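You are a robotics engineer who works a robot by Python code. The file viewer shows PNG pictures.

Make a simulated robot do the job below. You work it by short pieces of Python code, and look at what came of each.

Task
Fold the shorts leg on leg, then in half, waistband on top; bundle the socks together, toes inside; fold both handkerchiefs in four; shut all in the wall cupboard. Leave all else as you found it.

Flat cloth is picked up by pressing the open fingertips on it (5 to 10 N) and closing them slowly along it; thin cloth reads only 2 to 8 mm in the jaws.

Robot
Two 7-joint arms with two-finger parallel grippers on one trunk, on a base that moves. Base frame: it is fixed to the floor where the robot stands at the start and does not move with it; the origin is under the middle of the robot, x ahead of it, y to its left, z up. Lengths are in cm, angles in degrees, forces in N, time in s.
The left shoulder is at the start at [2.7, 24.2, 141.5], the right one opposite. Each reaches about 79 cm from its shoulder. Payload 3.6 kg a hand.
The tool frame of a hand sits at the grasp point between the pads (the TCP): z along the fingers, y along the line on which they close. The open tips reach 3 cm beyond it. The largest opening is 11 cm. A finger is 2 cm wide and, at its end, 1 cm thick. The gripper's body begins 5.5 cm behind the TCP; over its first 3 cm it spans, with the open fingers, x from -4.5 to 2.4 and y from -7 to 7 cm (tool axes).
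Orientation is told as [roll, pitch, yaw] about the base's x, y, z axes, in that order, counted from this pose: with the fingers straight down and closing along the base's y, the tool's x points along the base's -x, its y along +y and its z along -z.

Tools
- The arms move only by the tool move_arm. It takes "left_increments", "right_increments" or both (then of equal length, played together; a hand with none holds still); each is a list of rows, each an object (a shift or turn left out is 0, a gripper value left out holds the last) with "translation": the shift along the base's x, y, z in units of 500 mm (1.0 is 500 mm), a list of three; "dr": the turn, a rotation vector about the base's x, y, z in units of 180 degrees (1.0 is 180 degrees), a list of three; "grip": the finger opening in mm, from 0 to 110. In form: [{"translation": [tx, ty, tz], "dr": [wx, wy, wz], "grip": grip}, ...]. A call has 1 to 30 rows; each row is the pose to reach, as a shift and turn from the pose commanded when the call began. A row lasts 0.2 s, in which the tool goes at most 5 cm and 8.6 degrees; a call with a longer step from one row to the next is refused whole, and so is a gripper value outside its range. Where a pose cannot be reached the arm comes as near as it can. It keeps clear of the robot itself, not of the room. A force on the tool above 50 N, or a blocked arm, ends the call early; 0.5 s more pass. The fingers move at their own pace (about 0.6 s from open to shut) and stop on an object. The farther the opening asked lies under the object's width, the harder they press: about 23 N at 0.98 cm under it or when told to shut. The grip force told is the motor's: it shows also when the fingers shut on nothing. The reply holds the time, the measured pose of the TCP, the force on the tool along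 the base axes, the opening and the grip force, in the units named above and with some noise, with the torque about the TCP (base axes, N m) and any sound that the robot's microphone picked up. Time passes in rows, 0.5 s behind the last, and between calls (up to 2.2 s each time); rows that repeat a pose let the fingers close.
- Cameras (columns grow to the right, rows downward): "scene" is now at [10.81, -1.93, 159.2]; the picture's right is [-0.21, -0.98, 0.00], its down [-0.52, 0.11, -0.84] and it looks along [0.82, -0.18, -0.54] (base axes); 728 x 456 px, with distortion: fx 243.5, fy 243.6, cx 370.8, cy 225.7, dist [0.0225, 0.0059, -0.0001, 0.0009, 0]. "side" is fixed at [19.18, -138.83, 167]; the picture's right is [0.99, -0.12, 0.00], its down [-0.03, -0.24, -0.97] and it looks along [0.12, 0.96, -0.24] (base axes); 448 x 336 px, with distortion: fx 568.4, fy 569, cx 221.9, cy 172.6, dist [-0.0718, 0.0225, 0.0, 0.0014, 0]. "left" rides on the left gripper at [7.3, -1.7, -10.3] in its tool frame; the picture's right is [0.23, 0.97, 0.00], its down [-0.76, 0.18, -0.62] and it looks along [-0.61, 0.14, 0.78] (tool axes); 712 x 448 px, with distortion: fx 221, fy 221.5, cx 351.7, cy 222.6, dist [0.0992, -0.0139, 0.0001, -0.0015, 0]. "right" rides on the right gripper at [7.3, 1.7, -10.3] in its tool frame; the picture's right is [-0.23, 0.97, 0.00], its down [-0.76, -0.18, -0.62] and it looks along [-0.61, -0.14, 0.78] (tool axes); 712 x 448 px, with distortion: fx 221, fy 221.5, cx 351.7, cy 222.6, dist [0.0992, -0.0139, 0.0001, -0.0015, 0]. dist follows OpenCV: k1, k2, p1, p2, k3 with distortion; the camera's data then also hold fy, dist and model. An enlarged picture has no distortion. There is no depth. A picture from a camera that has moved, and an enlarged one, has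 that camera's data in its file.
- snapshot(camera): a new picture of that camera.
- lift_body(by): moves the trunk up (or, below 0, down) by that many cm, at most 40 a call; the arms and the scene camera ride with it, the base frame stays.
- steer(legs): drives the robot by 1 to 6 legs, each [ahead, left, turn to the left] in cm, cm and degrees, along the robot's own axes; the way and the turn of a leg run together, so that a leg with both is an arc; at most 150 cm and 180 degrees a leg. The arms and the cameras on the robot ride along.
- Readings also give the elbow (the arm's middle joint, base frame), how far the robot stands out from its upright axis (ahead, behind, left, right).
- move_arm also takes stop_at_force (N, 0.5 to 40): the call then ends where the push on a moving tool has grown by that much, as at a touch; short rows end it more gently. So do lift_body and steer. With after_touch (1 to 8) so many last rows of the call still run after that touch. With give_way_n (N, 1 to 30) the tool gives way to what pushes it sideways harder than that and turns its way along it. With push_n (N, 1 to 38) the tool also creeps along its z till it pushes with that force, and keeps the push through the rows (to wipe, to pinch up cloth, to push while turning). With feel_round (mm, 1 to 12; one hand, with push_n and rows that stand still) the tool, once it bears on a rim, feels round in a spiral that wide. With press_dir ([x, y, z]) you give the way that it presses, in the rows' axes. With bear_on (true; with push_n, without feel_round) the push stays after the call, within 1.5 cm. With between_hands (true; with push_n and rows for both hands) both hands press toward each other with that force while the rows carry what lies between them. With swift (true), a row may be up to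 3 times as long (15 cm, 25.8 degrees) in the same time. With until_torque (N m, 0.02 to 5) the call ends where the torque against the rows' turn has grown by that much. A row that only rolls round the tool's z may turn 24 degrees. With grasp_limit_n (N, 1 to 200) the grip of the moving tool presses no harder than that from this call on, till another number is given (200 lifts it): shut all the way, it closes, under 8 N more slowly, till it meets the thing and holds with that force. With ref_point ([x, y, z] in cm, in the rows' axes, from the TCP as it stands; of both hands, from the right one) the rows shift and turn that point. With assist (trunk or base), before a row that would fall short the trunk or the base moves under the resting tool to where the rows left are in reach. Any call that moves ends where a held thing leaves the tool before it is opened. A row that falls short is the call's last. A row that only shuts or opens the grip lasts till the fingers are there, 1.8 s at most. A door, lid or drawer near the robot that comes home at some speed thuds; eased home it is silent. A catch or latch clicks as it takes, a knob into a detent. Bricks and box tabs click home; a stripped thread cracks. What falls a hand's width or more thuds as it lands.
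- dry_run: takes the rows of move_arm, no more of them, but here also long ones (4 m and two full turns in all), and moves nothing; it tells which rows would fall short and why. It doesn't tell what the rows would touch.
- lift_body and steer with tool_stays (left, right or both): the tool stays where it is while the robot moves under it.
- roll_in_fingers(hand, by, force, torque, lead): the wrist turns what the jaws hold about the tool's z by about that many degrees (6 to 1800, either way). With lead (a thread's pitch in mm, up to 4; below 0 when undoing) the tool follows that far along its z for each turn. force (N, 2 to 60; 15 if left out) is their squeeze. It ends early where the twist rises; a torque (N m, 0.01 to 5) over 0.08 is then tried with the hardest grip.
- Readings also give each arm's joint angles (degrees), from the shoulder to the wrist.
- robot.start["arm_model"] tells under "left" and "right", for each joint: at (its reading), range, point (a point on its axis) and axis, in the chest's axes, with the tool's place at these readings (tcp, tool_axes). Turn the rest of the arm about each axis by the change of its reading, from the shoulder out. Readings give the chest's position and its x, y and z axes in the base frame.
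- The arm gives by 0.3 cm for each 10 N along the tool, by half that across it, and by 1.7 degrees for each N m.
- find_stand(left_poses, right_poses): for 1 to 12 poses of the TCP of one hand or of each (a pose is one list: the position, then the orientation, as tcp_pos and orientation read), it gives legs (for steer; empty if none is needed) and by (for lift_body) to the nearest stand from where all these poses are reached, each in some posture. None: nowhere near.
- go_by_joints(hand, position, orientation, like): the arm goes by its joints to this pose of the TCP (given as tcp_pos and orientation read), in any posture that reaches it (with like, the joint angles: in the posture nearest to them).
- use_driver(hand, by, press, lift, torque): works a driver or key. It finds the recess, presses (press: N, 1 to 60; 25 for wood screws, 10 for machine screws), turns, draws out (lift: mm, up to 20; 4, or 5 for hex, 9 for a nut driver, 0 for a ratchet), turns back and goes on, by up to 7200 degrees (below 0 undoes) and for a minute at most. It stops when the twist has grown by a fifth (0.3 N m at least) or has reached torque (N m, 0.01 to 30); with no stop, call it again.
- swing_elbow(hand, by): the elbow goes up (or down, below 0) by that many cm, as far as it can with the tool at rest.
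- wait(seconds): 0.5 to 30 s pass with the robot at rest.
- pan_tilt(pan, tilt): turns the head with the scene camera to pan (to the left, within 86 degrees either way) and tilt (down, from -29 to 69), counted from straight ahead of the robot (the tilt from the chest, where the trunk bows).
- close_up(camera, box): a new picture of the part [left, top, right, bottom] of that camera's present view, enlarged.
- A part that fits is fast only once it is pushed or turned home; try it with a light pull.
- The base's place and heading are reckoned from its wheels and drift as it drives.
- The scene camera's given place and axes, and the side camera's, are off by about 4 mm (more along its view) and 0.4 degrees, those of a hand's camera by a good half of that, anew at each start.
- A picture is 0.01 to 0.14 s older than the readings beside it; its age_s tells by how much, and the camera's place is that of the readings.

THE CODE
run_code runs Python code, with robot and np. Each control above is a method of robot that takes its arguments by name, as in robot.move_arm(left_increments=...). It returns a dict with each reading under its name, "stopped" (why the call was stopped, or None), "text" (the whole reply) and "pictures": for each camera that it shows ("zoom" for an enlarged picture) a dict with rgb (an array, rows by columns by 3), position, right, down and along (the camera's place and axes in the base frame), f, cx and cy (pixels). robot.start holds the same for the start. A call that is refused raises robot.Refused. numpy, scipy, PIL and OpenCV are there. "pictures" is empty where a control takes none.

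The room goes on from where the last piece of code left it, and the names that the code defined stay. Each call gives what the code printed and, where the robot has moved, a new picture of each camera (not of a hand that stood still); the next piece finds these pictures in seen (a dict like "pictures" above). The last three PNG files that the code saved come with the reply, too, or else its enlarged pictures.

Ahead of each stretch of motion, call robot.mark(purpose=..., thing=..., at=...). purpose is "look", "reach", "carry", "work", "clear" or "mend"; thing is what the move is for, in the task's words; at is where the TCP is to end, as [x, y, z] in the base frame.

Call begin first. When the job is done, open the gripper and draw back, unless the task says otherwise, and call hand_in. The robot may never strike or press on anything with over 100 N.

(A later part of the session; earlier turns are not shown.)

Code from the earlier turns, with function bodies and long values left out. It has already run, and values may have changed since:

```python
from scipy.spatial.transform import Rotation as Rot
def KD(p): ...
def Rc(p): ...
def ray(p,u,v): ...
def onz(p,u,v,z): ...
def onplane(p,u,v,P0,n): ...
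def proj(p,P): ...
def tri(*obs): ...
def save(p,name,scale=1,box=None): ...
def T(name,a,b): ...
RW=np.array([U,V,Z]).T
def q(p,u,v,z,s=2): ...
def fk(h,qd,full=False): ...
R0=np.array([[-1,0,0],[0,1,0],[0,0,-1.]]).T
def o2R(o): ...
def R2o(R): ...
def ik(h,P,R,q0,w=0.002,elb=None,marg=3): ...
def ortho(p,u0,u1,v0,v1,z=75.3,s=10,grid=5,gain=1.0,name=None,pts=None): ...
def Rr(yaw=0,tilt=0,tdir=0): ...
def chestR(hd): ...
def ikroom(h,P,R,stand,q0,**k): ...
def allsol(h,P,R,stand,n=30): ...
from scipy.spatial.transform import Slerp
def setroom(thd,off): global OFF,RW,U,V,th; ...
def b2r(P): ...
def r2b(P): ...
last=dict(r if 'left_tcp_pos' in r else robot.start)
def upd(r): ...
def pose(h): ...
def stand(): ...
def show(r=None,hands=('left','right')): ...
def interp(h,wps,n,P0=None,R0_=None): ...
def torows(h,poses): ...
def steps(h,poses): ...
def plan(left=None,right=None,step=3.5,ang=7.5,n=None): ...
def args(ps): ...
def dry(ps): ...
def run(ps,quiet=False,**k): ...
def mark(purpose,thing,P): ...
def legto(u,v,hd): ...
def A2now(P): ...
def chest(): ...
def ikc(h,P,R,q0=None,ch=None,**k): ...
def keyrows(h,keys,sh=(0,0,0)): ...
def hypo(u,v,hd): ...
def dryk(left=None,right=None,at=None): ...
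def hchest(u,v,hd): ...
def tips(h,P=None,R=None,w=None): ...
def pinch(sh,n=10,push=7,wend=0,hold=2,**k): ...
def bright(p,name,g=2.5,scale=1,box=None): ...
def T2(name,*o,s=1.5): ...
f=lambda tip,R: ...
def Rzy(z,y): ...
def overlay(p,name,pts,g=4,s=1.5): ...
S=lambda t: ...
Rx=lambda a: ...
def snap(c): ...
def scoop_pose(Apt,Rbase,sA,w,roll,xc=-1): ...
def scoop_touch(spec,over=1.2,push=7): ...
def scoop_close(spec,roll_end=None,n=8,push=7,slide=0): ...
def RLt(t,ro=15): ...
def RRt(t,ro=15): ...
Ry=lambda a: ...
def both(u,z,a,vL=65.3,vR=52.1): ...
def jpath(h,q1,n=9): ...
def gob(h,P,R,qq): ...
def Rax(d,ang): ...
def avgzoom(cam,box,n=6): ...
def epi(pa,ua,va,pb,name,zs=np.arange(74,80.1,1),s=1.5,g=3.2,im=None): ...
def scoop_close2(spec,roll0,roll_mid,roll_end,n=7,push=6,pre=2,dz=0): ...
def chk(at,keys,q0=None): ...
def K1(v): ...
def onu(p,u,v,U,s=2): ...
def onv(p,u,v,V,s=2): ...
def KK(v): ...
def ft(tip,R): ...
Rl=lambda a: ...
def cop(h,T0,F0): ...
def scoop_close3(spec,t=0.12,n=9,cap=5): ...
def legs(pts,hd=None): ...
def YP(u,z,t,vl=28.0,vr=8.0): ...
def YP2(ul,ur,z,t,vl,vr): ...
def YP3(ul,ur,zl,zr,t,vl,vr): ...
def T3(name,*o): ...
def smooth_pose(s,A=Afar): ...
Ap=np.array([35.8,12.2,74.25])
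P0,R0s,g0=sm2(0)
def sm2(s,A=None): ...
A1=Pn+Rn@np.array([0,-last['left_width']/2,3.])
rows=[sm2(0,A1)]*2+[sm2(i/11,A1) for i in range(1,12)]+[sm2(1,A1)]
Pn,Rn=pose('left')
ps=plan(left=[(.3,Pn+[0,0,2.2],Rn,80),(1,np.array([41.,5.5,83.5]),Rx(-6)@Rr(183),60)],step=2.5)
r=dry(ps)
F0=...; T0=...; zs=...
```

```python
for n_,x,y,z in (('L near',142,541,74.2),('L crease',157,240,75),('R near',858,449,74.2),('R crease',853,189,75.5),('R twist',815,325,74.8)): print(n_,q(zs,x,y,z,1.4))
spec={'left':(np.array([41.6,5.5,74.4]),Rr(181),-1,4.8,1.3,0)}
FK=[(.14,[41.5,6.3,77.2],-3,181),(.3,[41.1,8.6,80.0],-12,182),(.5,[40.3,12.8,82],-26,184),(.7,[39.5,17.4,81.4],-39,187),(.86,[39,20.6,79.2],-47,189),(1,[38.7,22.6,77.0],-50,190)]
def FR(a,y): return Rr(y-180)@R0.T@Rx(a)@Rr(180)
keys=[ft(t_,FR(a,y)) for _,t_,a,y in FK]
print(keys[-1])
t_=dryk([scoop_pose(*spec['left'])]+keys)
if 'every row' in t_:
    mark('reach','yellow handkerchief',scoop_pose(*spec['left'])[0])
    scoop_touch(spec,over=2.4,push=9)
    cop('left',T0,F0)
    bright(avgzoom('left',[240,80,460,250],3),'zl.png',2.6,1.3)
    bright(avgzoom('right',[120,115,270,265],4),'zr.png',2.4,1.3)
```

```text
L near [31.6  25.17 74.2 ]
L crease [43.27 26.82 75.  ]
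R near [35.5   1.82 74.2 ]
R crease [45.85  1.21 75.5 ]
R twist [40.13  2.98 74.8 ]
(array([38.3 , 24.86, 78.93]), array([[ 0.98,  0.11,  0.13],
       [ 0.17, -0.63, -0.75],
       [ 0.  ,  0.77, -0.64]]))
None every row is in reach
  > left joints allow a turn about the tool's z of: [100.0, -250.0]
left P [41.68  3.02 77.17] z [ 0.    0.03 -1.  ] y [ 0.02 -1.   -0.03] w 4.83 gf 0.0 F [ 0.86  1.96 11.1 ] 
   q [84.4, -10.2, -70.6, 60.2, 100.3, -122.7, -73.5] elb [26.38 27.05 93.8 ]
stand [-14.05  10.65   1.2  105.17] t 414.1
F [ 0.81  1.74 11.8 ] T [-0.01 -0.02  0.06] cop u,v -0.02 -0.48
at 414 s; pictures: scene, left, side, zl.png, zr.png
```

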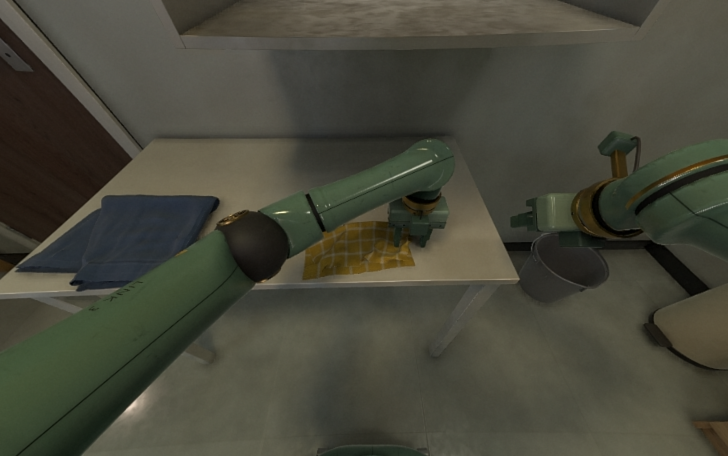

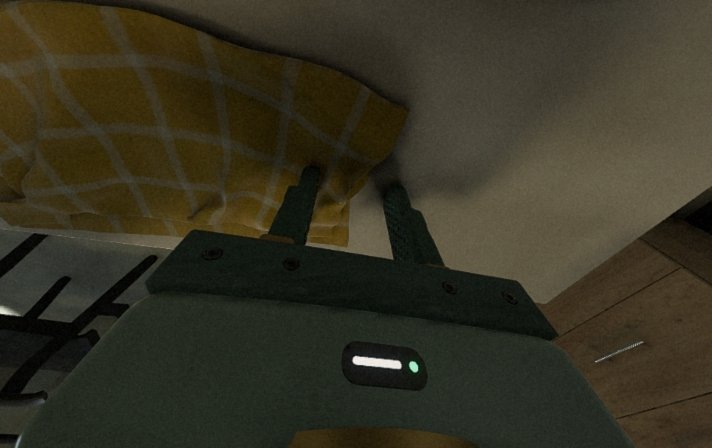

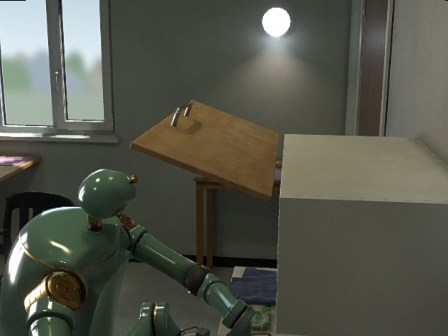

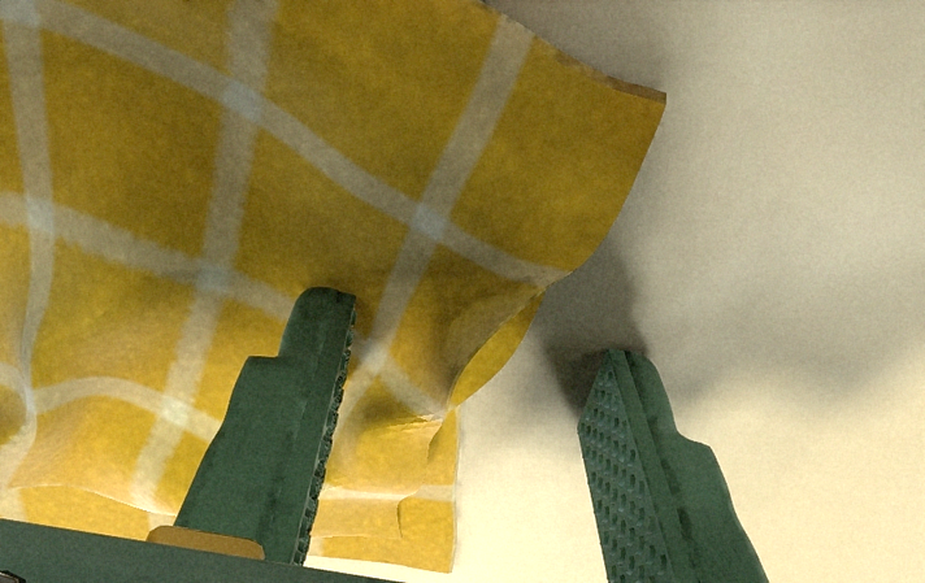

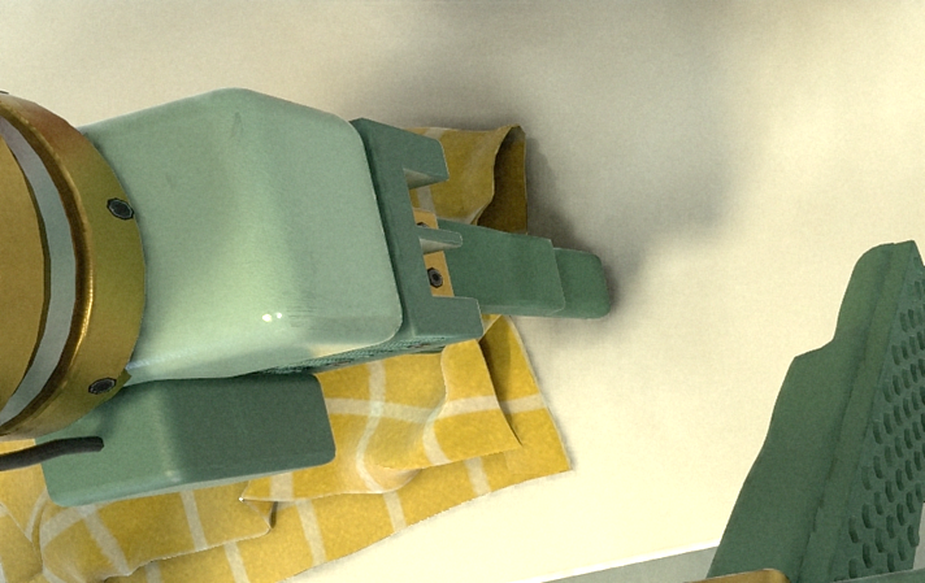

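```python
mark('work','yellow handkerchief',keys[-1][0])
ps=scoop_close3(spec,t=0.10,n=10,cap=4)
ps['left']+=[ps['left'][-1]]
run(ps,push_n=9,press_dir=[0,0,-1])
ps=plan(left=[(.5,)+keys[0]+(0,),(1,)+keys[1]+(0,)],n=5)
run(ps)
bright(avgzoom('left',[200,60,500,260],3),'zl.png',2.6,1.3)
bright(avgzoom('right',[40,95,270,285],4),'zr.png',2.4,1.3)
bright(avgzoom('scene',[285,185,435,295],4),'z.png',1.3,1.3)
```

```text
> left joints allow a turn about the tool's z of: [100.0, -280.0]
left P [41.63  4.95 77.24] z [ 0.    0.06 -1.  ] y [ 0.02 -1.   -0.06] w 0.28 gf 23.0 F [ 0.66 -1.9   9.4 ] 
   q [84.6, -7.3, -71.7, 63.7, 103.0, -125.8, -71.0] elb [26.77 28.5  93.81]
stand [-14.05  10.65   1.2  105.16] t 416.9
  > left joints allow a turn about the tool's z of: [110.0, -290.0]
left P [41.09  9.37 82.53] z [-0.   -0.2  -0.98] y [ 0.03 -0.98  0.2 ] w 0.24 gf 23.1 F [-0.21  0.46 -0.5 ] 
   q [83.0, 8.2, -62.8, 84.8, 109.8, -122.1, -70.0] elb [26.92 37.17 93.08]
stand [-14.04  10.64   1.2  105.16] t 418.3
at 418 s; pictures: scene, left, side, zl.png, zr.png, z.png
```

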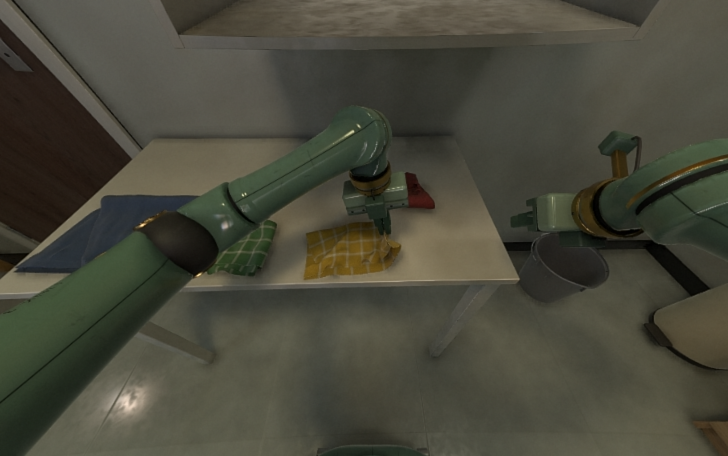

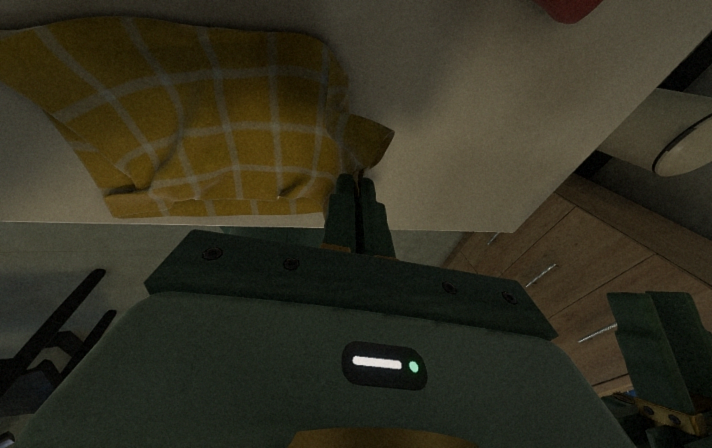

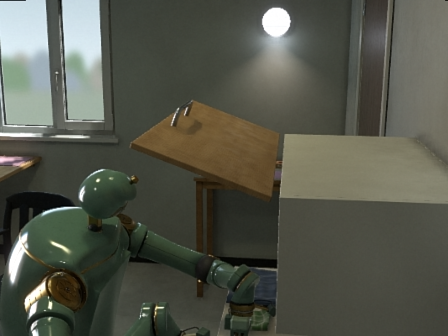

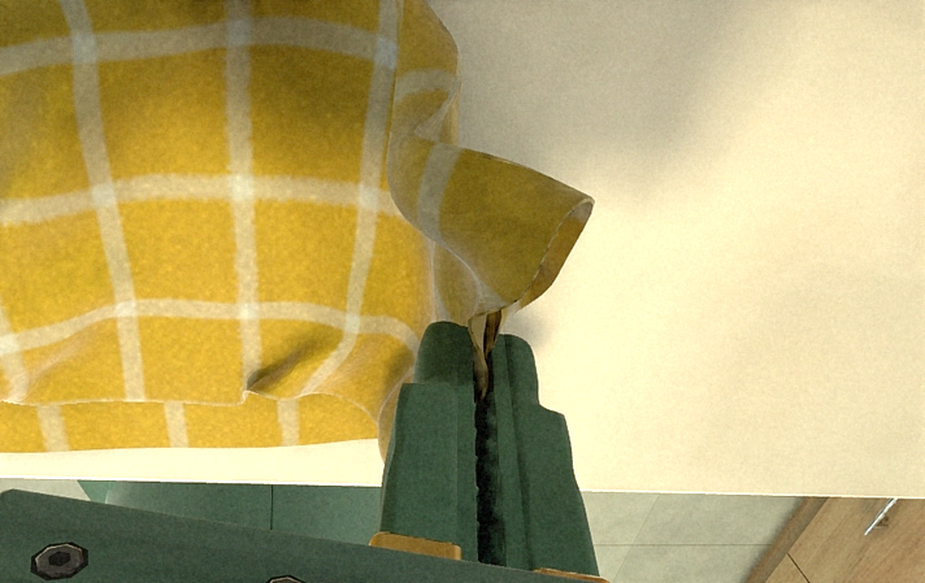

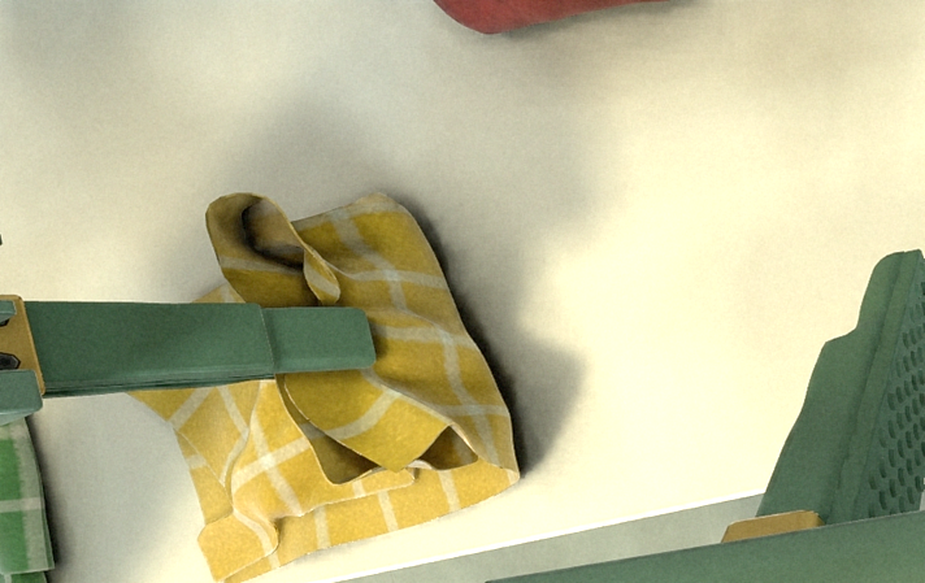

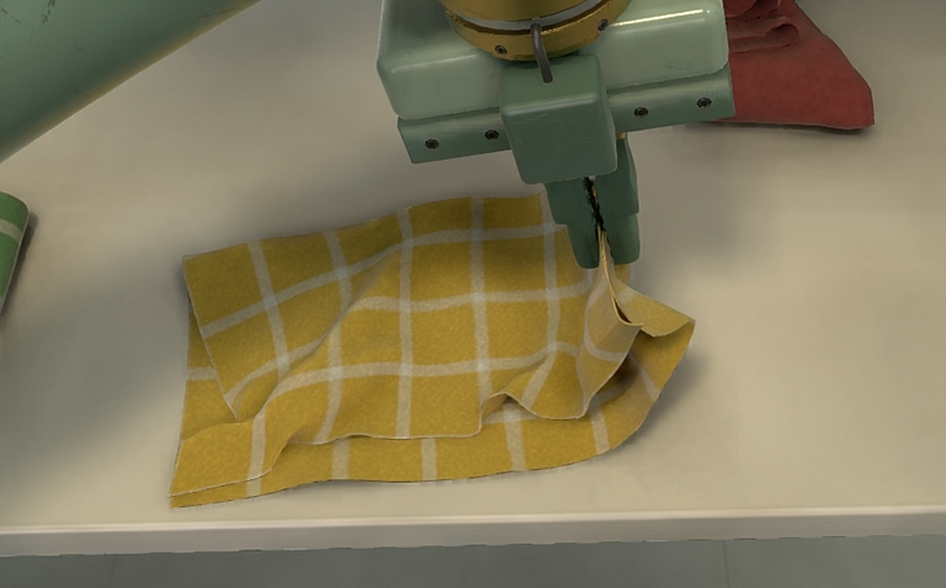

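```python
k3=ft([39.4,18.2,81.2],FR(-42,187))
ps=plan(left=[(.47,)+keys[2]+(0,),(1,)+k3+(0,)],step=1.8,ang=5)
run(ps)
bright(avgzoom('left',[150,40,520,280],3),'zl.png',2.6,1.3)
bright(avgzoom('right',[10,105,240,295],4),'zr.png',2.4,1.3)
bright(avgzoom('scene',[275,185,425,295],4),'z.png',1.3,1.3)
```

```text
> left joints allow a turn about the tool's z of: [90.0, -270.0]
left P [39.17 20.24 83.46] z [ 0.08 -0.66 -0.74] y [ 0.09 -0.74  0.67] w 0.24 gf 22.7 F [0.54 0.34 0.1 ] 
   q [57.7, 30.8, -35.4, 107.6, 108.7, -101.7, -91.2] elb [17.43 49.58 85.1 ]
stand [-14.05  10.65   1.2  105.14] t 420.4
at 421 s; pictures: scene, left, side, zl.png, zr.png, z.png
```

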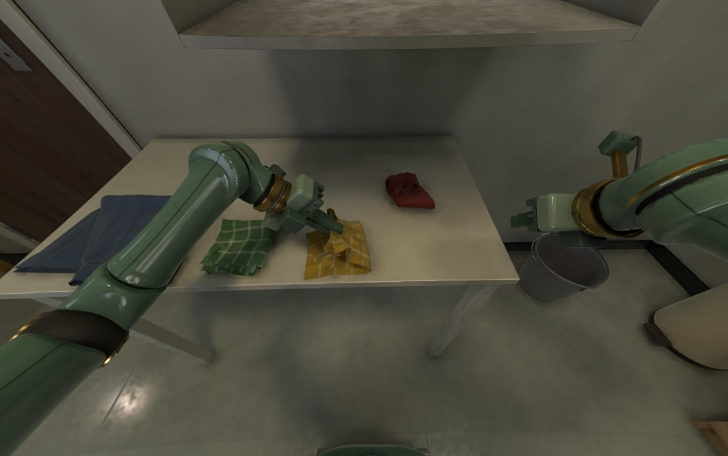

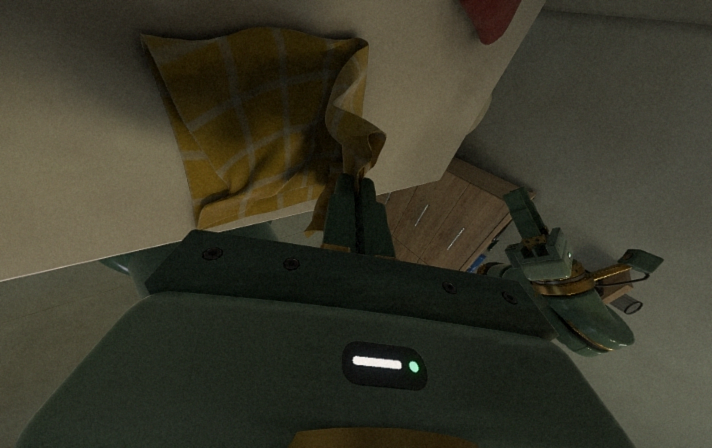

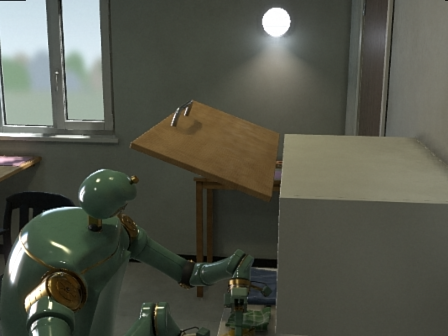

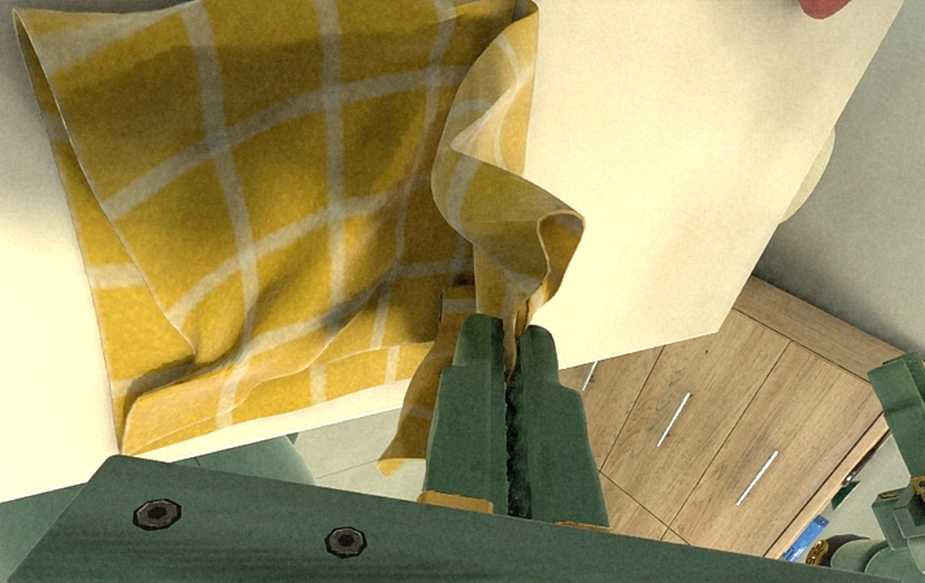

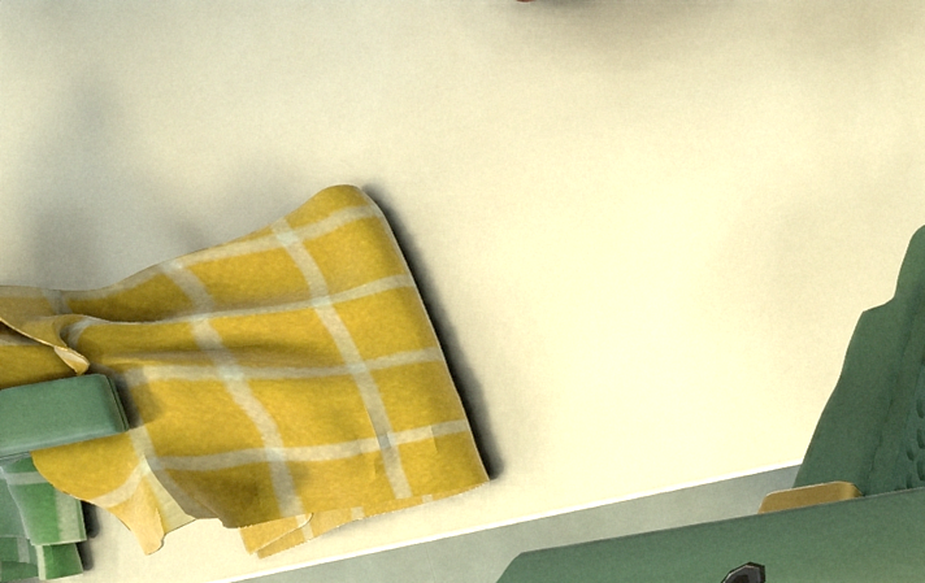

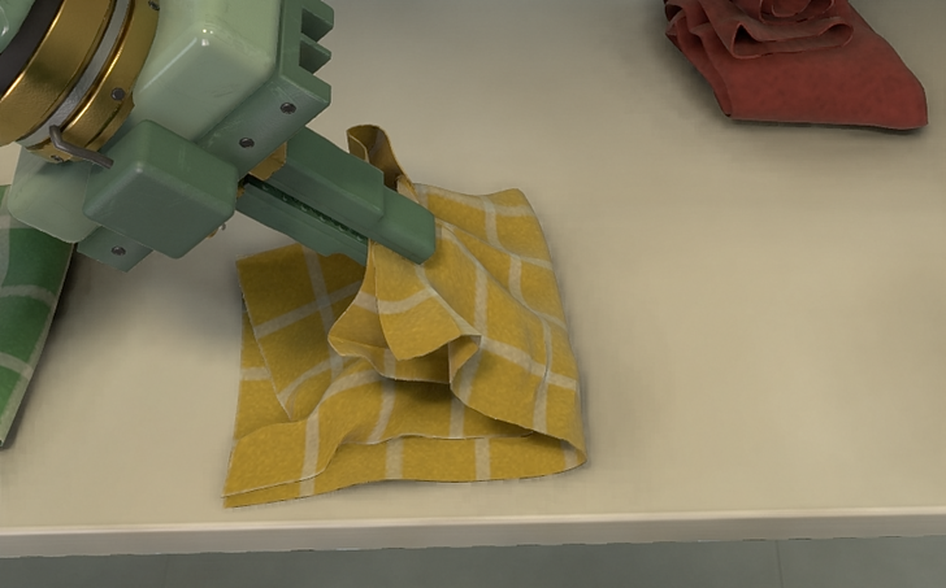

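```python
k4=ft([38.8,20.7,79.2],FR(-48,189)); k5=ft([38.4,22.3,76.9],FR(-52,190))
ps=plan(left=[(.52,)+k4+(0,),(1,)+k5+(0,)],step=1.3,ang=4)
r=dry(ps)
if 'every row' in r['text']:
    run(ps)
    p=snap('scene'); ortho(p,25,55,2,37,z=74.5,s=22,name='o.png')
    bright(avgzoom('left',[150,40,520,280],3),'zl.png',2.6,1.3)
    bright(avgzoom('scene',[275,195,395,295],4),'z.png',1.3,1.3)
```

```text
DRY 6 every row is in reach
  > left joints allow a turn about the tool's z of: [70.0, -300.0]
left P [38.03 24.65 78.71] z [ 0.14 -0.77 -0.62] y [ 0.11 -0.61  0.79] w 0.24 gf 23.2 F [0.29 0.07 0.9 ] 
   q [40.9, 34.3, -23.7, 107.5, 108.2, -91.1, -109.4] elb [10.69 51.46 81.51]
stand [-14.04  10.64   1.2  105.14] t 422.1
at 422 s; pictures: scene, left, side, o.png, zl.png, z.png
```

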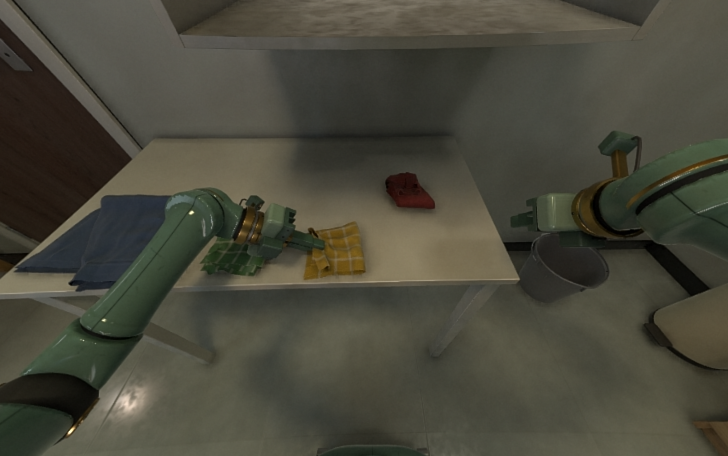

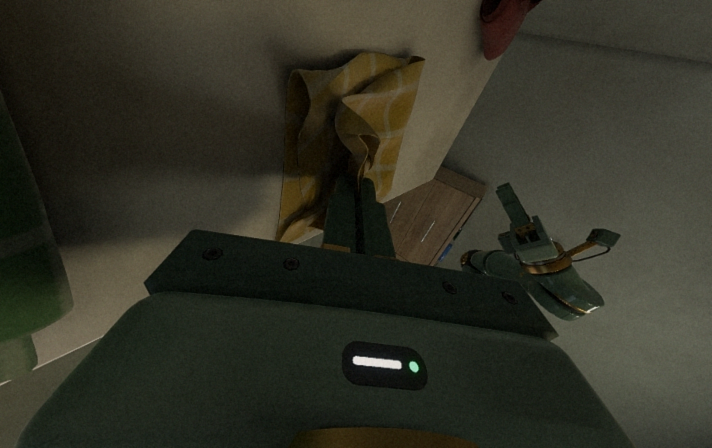

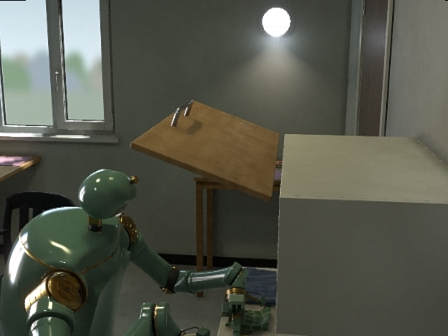

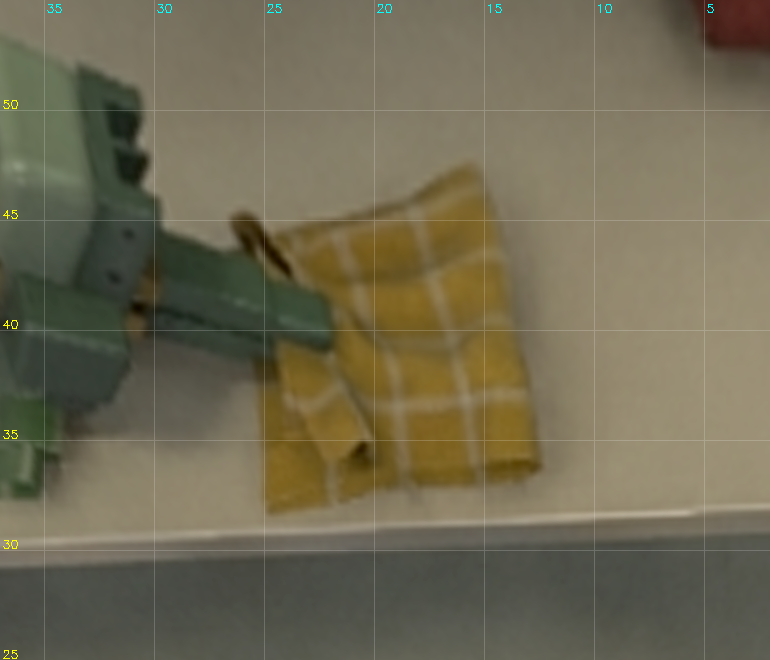

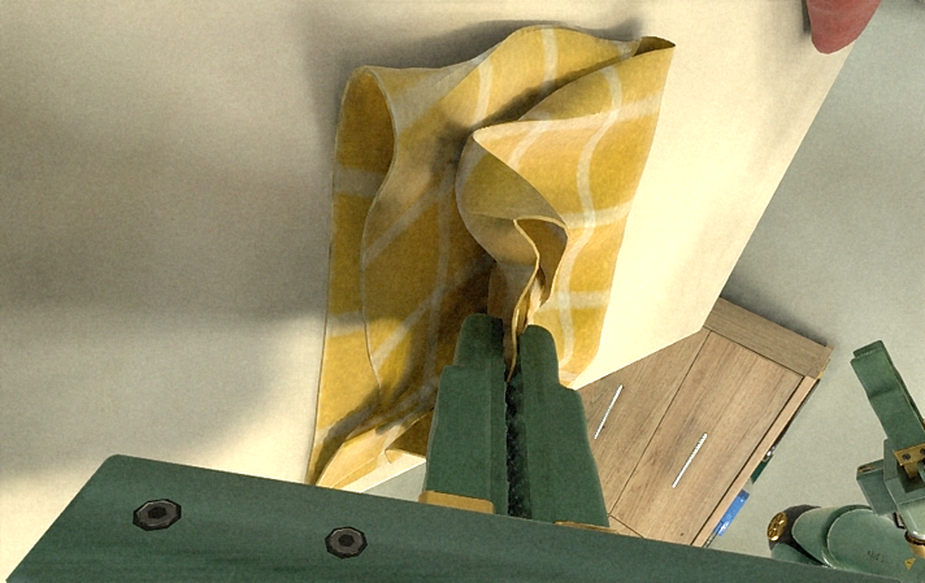

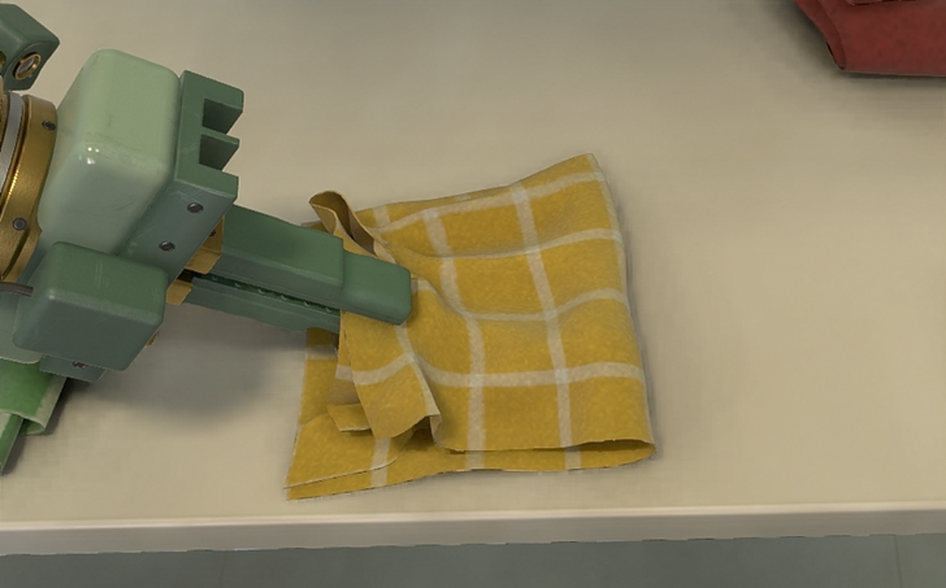

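```python
Rk=FR(-52,190)
rows=[ft([38.35,22.5,76.8],Rk)+(0,),ft([38.35,22.5,76.9],Rk)+(13,),ft([38.35,22.6,76.9],Rk)+(13,),ft([38.2,23.7,77.0],FR(-50,190))+(13,),ft([38.0,24.9,77.1],FR(-47,190))+(13,),ft([37.8,26.1,77.3],FR(-44,190))+(13,),
      ft([37.6,27.6,78.2],FR(-42,189))+(13,),ft([37.3,29.5,80],FR(-39,188))+(20,),ft([37,31.5,82.5],FR(-35,187))+(28,),ft([36.7,33.5,85],FR(-30,186))+(36,),ft([36.5,35,87],FR(-25,185))+(42,)]
ps={'left':rows}; print(steps('left',rows))
r=dry(ps)
if 'every row' in r['text']:
    mark('clear','yellow handkerchief',rows[-1][0])
    run(ps)
    p=snap('scene'); ortho(p,25,55,2,37,z=74.5,s=22,name='o.png')
    zl=avgzoom('left',[220,60,480,240],4); bright(zl,'zl.png',2.4,1.3)
    zs=avgzoom('scene',[285,205,385,290],4); bright(zs,'z.png',1.3,1.4)
```

```text
(np.float64(3.2150211063000826), np.float64(5.098957275423241))
DRY 11 every row is in reach
  > left joints allow a turn about the tool's z of: [110.0, -280.0]
left P [36.38 36.23 89.71] z [ 0.04 -0.42 -0.9 ] y [ 0.08 -0.9   0.43] w 4.2 gf 0.1 F [ 0.25  0.68 -0.1 ] 
   q [70.0, 55.1, -36.8, 110.8, 134.7, -119.7, -87.5] elb [14.23 59.54 94.8 ]
stand [-14.05  10.65   1.2  105.13] t 424.7
at 425 s; pictures: scene, left, side, o.png, zl.png, z.png
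```

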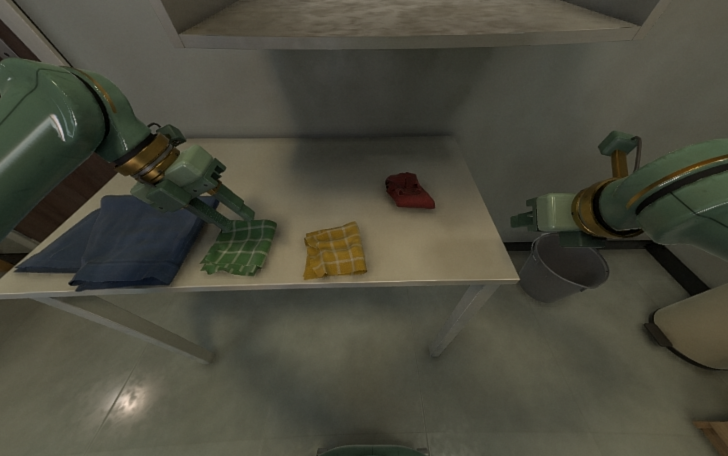

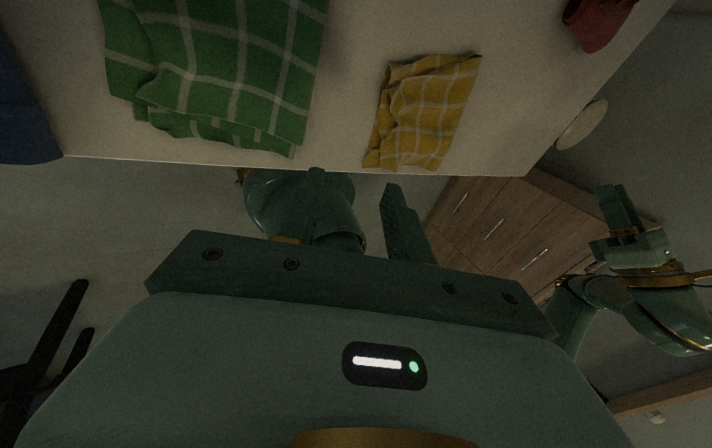

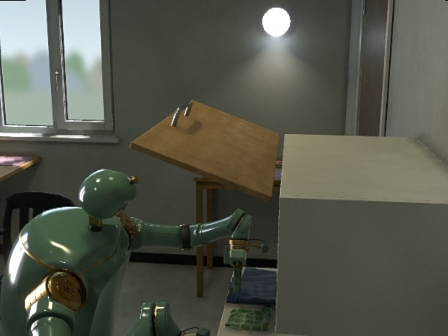

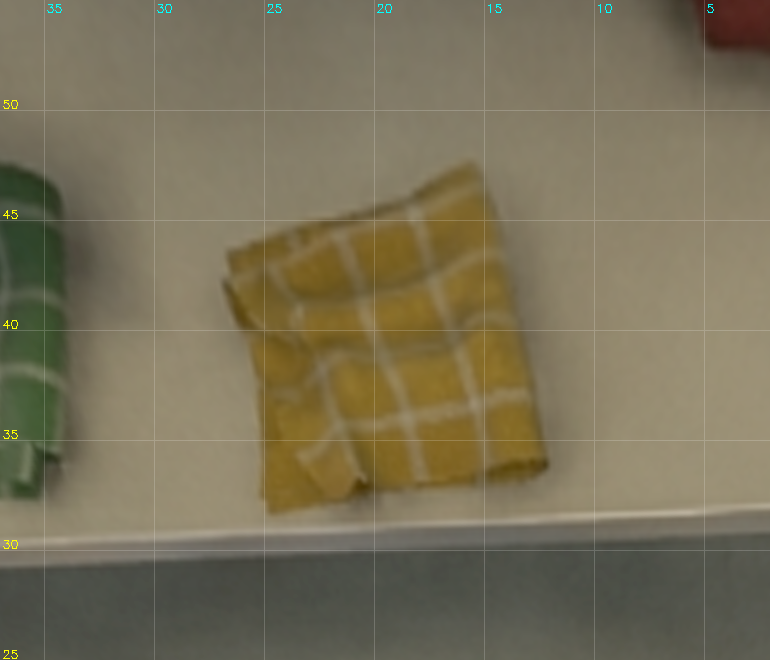

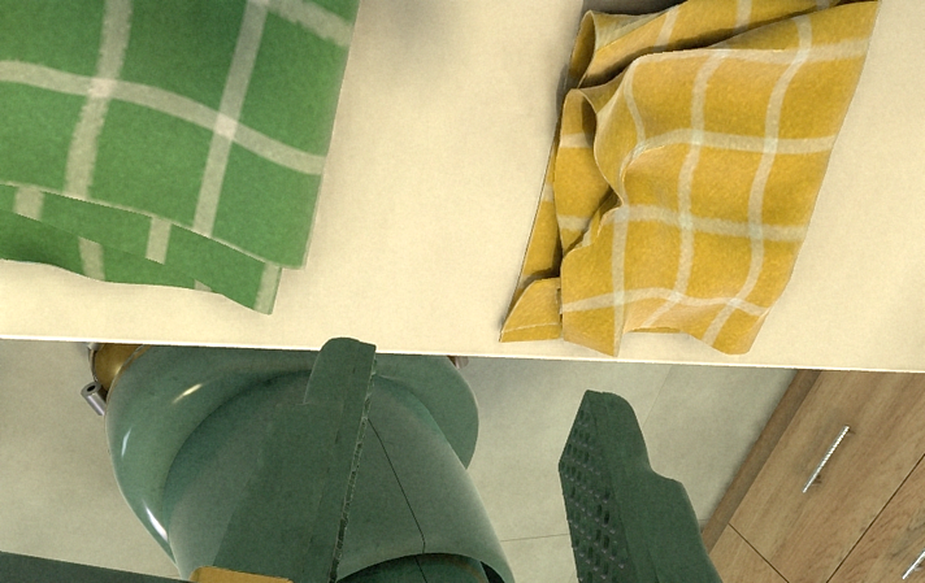

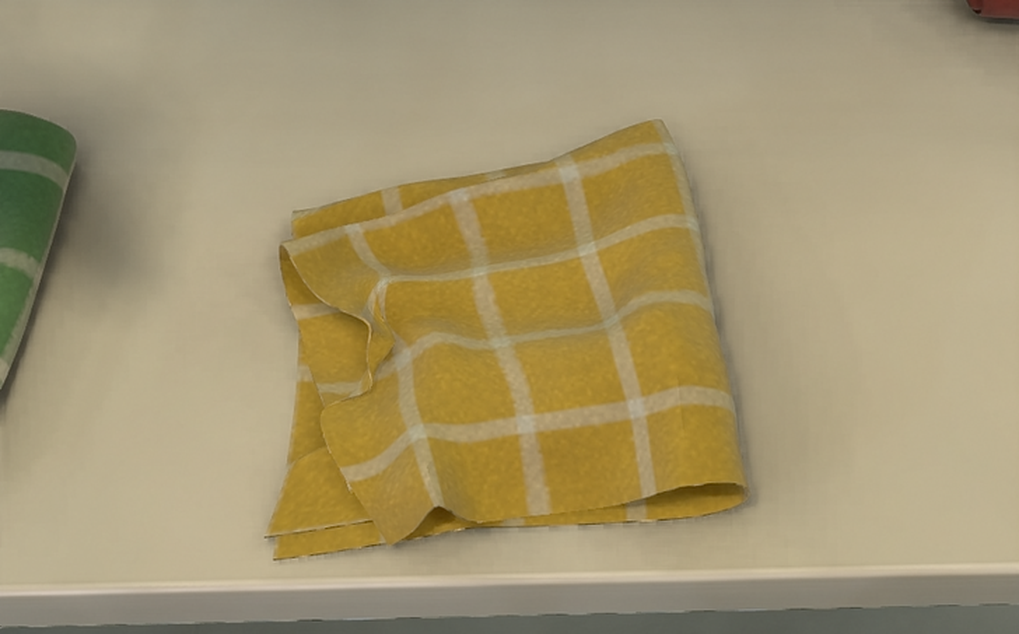

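```python
print({k:v for k,v in last.items() if k.startswith(('chest','trunk','head','stands','robot'))})
print(last['text'])
p=snap('scene'); print(b2r(p['position']), np.array(p['along'])@RW)
sd=avgzoom('side',[0,80,340,335],4); bright(sd,'sd.png',1.3,2.5); print(np.array(sd['rgb']).shape)
```

```text
{'trunk travel left (down, up)': [-16.5, 59.8], 'robot x, y, heading': [-11.15, 13.65, -12.4], 'stands out': [60.0, 33.0, 56.0, 59.0], 'chest position': [-0.8, 10.87, 105.13], 'chest axes': [[0.9336, -0.2035, -0.2948], [0.213, 0.9771, 0.0], [0.288, -0.0628, 0.9556]], 'head pan, tilt': [0.0, 50.0]}
time_s: 424.7
left_tcp_pos: [43.88, 26.66, 89.71]
left_orientation: [25.2, 0.1, 171.6]
left_ft_force: [0.4, 0.6, -0.1]
left_torque: [-0.08, 0.04, -0.01]
left_width: 4.2
left_grip_force: 0.1
left_joint angles: [70.0, 55.1, -36.8, 110.8, 134.7, -119.7, -87.5]
left_elbow: [27.83, 54.52, 94.8]
right_tcp_pos: [31.25, -25.09, 88.48]
right_orientation: [0.1, 35.1, 166.5]
right_ft_force: [-0.2, -0.1, -0.3]
right_torque: [0.01, -0.06, 0.04]
right_width: 4.03
right_grip_force: 0.0
right_joint angles: [59.2, 64.1, -37.0, 139.3, 89.0, -113.8, -82.9]
right_elbow: [1.7, -42.32, 94.78]
left joints allow a turn about the tool's z of: [110.0, -280.0]
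trunk travel left (down, up): [-16.5, 59.8]
robot x, y, heading: [-11.15, 13.65, -12.4]
stands out: [60.0, 33.0, 56.0, 59.0]
chest position: [-0.8, 10.87, 105.13]
chest axes: [[0.9336, -0.2035, -0.2948], [0.213, 0.9771, 0.0], [0.288, -0.0628, 0.9556]]
head pan, tilt: [0.0, 50.0]
[  8.49  10.65 119.48] [ 0.64  0.01 -0.77]
(333, 448, 3)
at 425 s; pictures: sd.png
```

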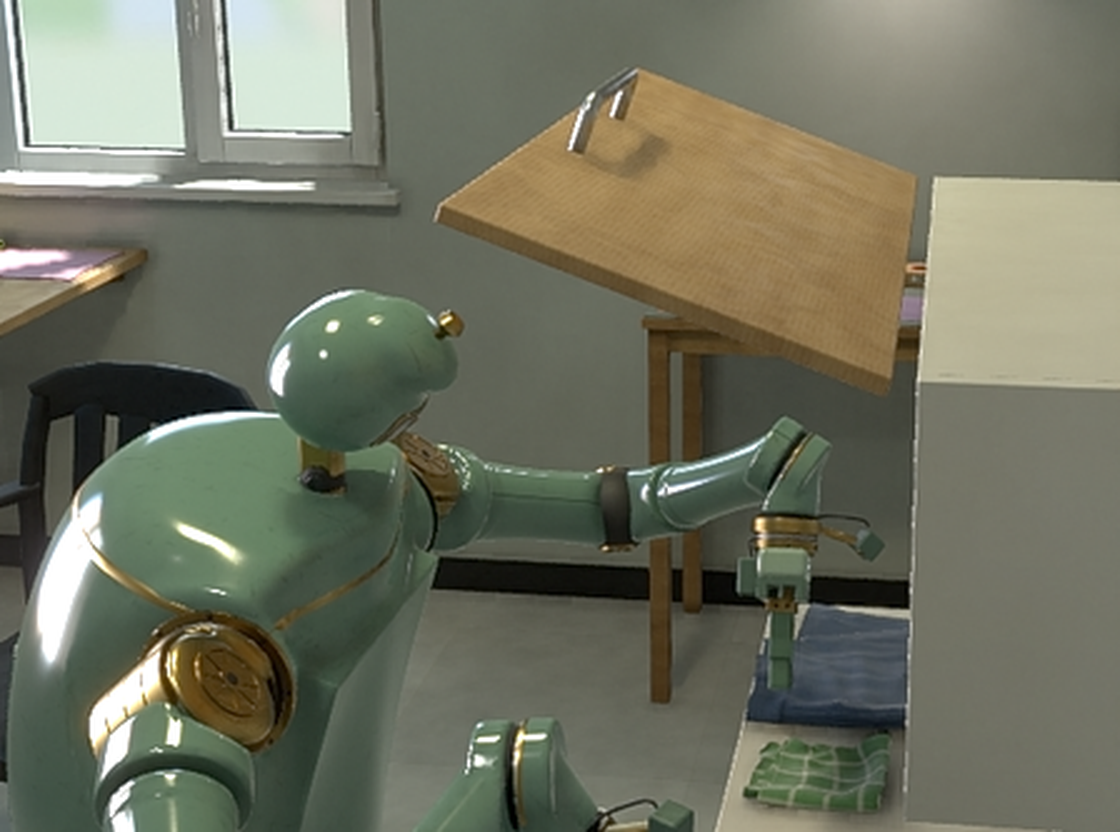

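```python
c0,C0=chest(); print(c0,stand())
def hch(u,v,hd,Z):
    th_=17.15*max(0,(141.5-Z))/(141.5-105.1); a=np.radians(hd)
    off=(c0[0]-stand()[0])*np.sin(np.radians(th_))/np.sin(np.radians(17.15)) if False else 10.75*np.sin(np.radians(th_))/np.sin(np.radians(17.15))
    C=Rot.from_euler('z',hd,degrees=True).as_matrix()@Rot.from_euler('y',th_,degrees=True).as_matrix()
    return np.array([u+off*np.cos(a),v+off*np.sin(a),Z]),C
print(hch(*stand()))
def chk2(at,keys,q0=None):
    ch=hch(*at); out={}
    for h,ks in keys.items():
        qq=np.array(last[h+'_joint angles']) if q0 is None else q0[h]
        Pp,Rp=None,None
        for P,R in ks:
            if Pp is not None:
                sl=Slerp([0,1],Rot.from_matrix(np.array([Rp,R])))
                for t in (.25,.5,.75): qq,e,pts=ikc(h,np.array(Pp)*(1-t)+np.array(P)*t,sl([t]).as_matrix()[0],qq,ch)
            qq,e,pts=ikc(h,P,R,qq,ch); Pp,Rp=P,R
            print(h,np.round(P),np.round(qq),round(float(e),2),'elb',np.round(pts[3]),'wr',np.round(pts[5]),'d',round(float(np.linalg.norm(pts[5]-pts[1]))))
        out[h]=qq
    return out
print([j['range'] for j in robot.start['arm_model']['right']['joints']] if 'joints' in robot.start['arm_model']['right'] else robot.start['arm_model']['right'].keys())
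def SP(a,t=56): return Rr(180+a,t,a)
for at in ((-3,24,1.2,114),(-3,32,1.2,114)):
    print(at)
    chk2(at,{'right':[ft([39.5,16.5,75],SP(13)),ft([39,18,90],SP(35)),ft([40,22,105],SP(65)),ft([44,26,116],SP(85)),ft([54,26,115],SP(85)),ft([63,26,113],SP(85))]})
p=snap('scene')
for z in (110.7,111.2,111.7): print(z,q(p,360,68,z),q(p,1283,50,z))
```

```text
[ -3.33  10.38 105.13] (np.float64(-14.047055000301144), np.float64(10.645433096803279), np.float64(1.1999999999999993), 105.13)
(array([ -3.31,  10.87, 105.13]), array([[ 0.96, -0.02,  0.29],
       [ 0.02,  1.  ,  0.01],
       [-0.29,  0.  ,  0.96]]))
dict_keys(['at', 'range', 'point', 'axis', 'slides', 'tcp', 'tool_axes'])
(-3, 24, 1.2, 114)
right [37. 16. 77.] [ 40.  38. -88. 126.   1. -94. -70.] 0.0 elb [ 20. -16.  90.] wr [22. 12. 87.] d 32
right [37. 17. 92.] [  36.   39.  -55.  141.   33.  -83. -116.] 4.26 elb [ 19. -17.  90.] wr [ 28.   9. 100.] d 26
right [ 39.  20. 107.] [  60.   33.  -33.  141.   97.  -99. -132.] 0.05 elb [ 30. -15.  97.] wr [ 32.   5. 117.] d 26
right [ 44.  24. 118.] [  83.   21.  -32.  112.  124. -105. -150.] 0.0 elb [ 36.  -9. 106.] wr [ 42.   8. 128.] d 39
right [ 54.  24. 117.] [  85.   14.  -31.   87.  122. -108. -168.] 0.0 elb [ 38.  -6. 106.] wr [ 52.   8. 127.] d 48
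right [ 63.  24. 115.] [  89.  -20.   23.   62.   96. -157. -169.] 1.51 elb [ 37.  10. 109.] wr [ 60.   7. 126.] d 55
(-3, 32, 1.2, 114)
right [37. 16. 77.] [ 32.  53. -79. 131.  -6. -78. -74.] 0.0 elb [ 15. -15.  94.] wr [22. 12. 87.] d 30
right [37. 17. 92.] [  32.   65.  -49.  141.   34.  -51. -124.] 5.32 elb [ 15. -19. 100.] wr [29.  6. 99.] d 26
right [ 39.  20. 107.] [  52.   50.  -19.  141.  109.  -88. -148.] 0.43 elb [ 23. -15.  99.] wr [ 33.   5. 117.] d 26
right [ 44.  24. 118.] [  81.   36.  -30.  114.  135. -102. -158.] 0.0 elb [ 33.  -9. 106.] wr [ 42.   8. 128.] d 38
right [ 54.  24. 117.] [  83.   24.  -27.   89.  132. -114. -169.] 0.0 elb [ 36.  -3. 106.] wr [ 52.   8. 127.] d 47
right [ 63.  24. 115.] [  88.   -6.   14.   59.  113. -155. -169.] 0.0 elb [ 38.  11. 108.] wr [ 61.   8. 125.] d 55
110.7 [ 46.86  35.62 110.7 ] [ 50.18 -23.07 110.7 ]
111.2 [ 44.68  34.2  111.2 ] [ 47.81 -21.15 111.2 ]
111.7 [ 42.49  32.78 111.7 ] [ 45.43 -19.23 111.7 ]
at 425 s; pictures: none, as the robot has not moved
```

```python
BOX={'floor':([49.0,-29,109.4],[88,36.7,111.2]),'top':([49.0,-29,135.2],[88,36.7,137]),'rw':([49.0,-29,109.4],[88,-27.2,137]),'lw':([49.0,34.9,109.4],[88,36.7,137]),'table':([30,-19,70],[88,83,74])}
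def dbox(p,b):
    lo,hi=map(np.array,b); return np.linalg.norm(np.maximum(np.maximum(lo-p,p-hi),0))
def dflap(p):
    a=np.array([48.,135.3]); b=np.array([21.8,144.3]); x=np.array([p[0],p[2]]); t=np.clip((x-a)@(b-a)/((b-a)@(b-a)),0,1)
    dv=max(-29-p[1],p[1]-35.5,0); return np.hypot(np.linalg.norm(x-a-t*(b-a)),dv)
def clear(pts,P=None,R=None,h='right'):
    S=[(pts[1]*(1-t)+pts[3]*t,5.) for t in np.linspace(0,1,8)]+[(pts[3]*(1-t)+pts[5]*t,4.6) for t in np.linspace(0,1,10)]+[(pts[5],6.3)]
    if P is not None:
        S+=[(P+R@np.array([0,0,-13]),4.5),(P+R@np.array([7.3,1.7 if h=='right' else -1.7,-10.8]),2.2)]+[(P+R@np.array([x,y,z]),.1) for x,y,z in ((-4.5,2,-5.5),(-4.5,-2,-5.5),(-2.4,6.4,-5.5),(-2.4,-6.4,-5.5),(2.4,6.4,-5.5),(2.4,-6.4,-5.5),(-2.4,6.4,-10),(-2.4,-6.4,-10))]
    best=(99,'')
    for i,(p,r_) in enumerate(S):
        for k,b in BOX.items(): best=min(best,(dbox(p,b)-r_,k+str(i)))
        best=min(best,(dflap(p)-r_,'flap'+str(i)))
    return round(float(best[0]),1),best[1]
def scan(h,P,R,at,q0s):
    c,C=hch(*at); res=[]
    for q0 in q0s:
        for ez in (-12,-4,4,12):
            sg=-1 if h=='right' else 1
            qq,e=ik(h,C.T@(P-c),C.T@R,q0,elb=C.T@(np.array([c[0]+25,c[1]+sg*45,c[2]+ez*2.5])-c))
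            qq,e=ik(h,C.T@(P-c),C.T@R,qq)
            pts=fk(h,qq,True)[2]@C.T+c
            if e<.2: print(at,np.round(qq),'elb',np.round(pts[3]),'wr',np.round(pts[5]),'d',round(float(np.linalg.norm(pts[5]-pts[1]))),clear(pts,P,R,h))
qs=[[85,14,-31,87,122,-108,-160]]
for at in ((-3,22,1.2,114),(-3,16,15,114),(0,22,1.2,114)):
    for a in (85,70):
        print('a',a); scan('right',*ft([64,26,113],SP(a)),at,qs)
```

```text
a 85
a 70
a 85
(-3, 16, 15, 114) [  82.   -4.    8.   71.   99. -140. -169.] elb [ 42.   5. 105.] wr [ 62.   8. 125.] d 52 (-3.7, 'floor11')
(-3, 16, 15, 114) [  82.   -4.    8.   71.   99. -140. -169.] elb [ 42.   5. 105.] wr [ 62.   8. 125.] d 52 (-3.7, 'floor11')
(-3, 16, 15, 114) [  82.   -4.    8.   71.   99. -140. -169.] elb [ 42.   5. 105.] wr [ 62.   8. 125.] d 52 (-3.7, 'floor11')
(-3, 16, 15, 114) [  82.   -4.    8.   71.   99. -140. -169.] elb [ 42.   5. 105.] wr [ 62.   8. 125.] d 52 (-3.7, 'floor11')
a 70
(-3, 16, 15, 114) [  84.   23.  -33.   85.  100.  -95. -162.] elb [ 43.  -8. 106.] wr [ 58.   9. 125.] d 48 (-2.9, 'floor11')
(-3, 16, 15, 114) [  95.   33.  -55.   85.  108.  -76. -166.] elb [ 43. -12. 112.] wr [ 58.   9. 125.] d 48 (-0.4, 'floor10')
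(-3, 16, 15, 114) [ 101.   36.  -65.   85.  112.  -68. -169.] elb [ 43. -13. 114.] wr [ 58.   9. 125.] d 48 (1.3, 'floor9')
(-3, 16, 15, 114) [ 101.   36.  -65.   85.  112.  -68. -169.] elb [ 43. -13. 114.] wr [ 58.   9. 125.] d 48 (1.3, 'floor9')
a 85
a 70
(0, 22, 1.2, 114) [  86.   11.  -35.   80.  103.  -96. -168.] elb [ 41.  -6. 107.] wr [ 58.   9. 125.] d 50 (-1.6, 'floor11')
(0, 22, 1.2, 114) [  88.   14.  -41.   80.  106.  -90. -169.] elb [ 41.  -7. 108.] wr [ 58.   9. 125.] d 50 (-1.1, 'floor11')
(0, 22, 1.2, 114) [  88.   14.  -41.   80.  106.  -90. -169.] elb [ 41.  -7. 108.] wr [ 58.   9. 125.] d 50 (-1.1, 'floor11')
(0, 22, 1.2, 114) [  88.   14.  -41.   80.  106.  -90. -169.] elb [ 41.  -7. 108.] wr [ 58.   9. 125.] d 50 (-1.1, 'floor11')
at 425 s; pictures: none, as the robot has not moved
```

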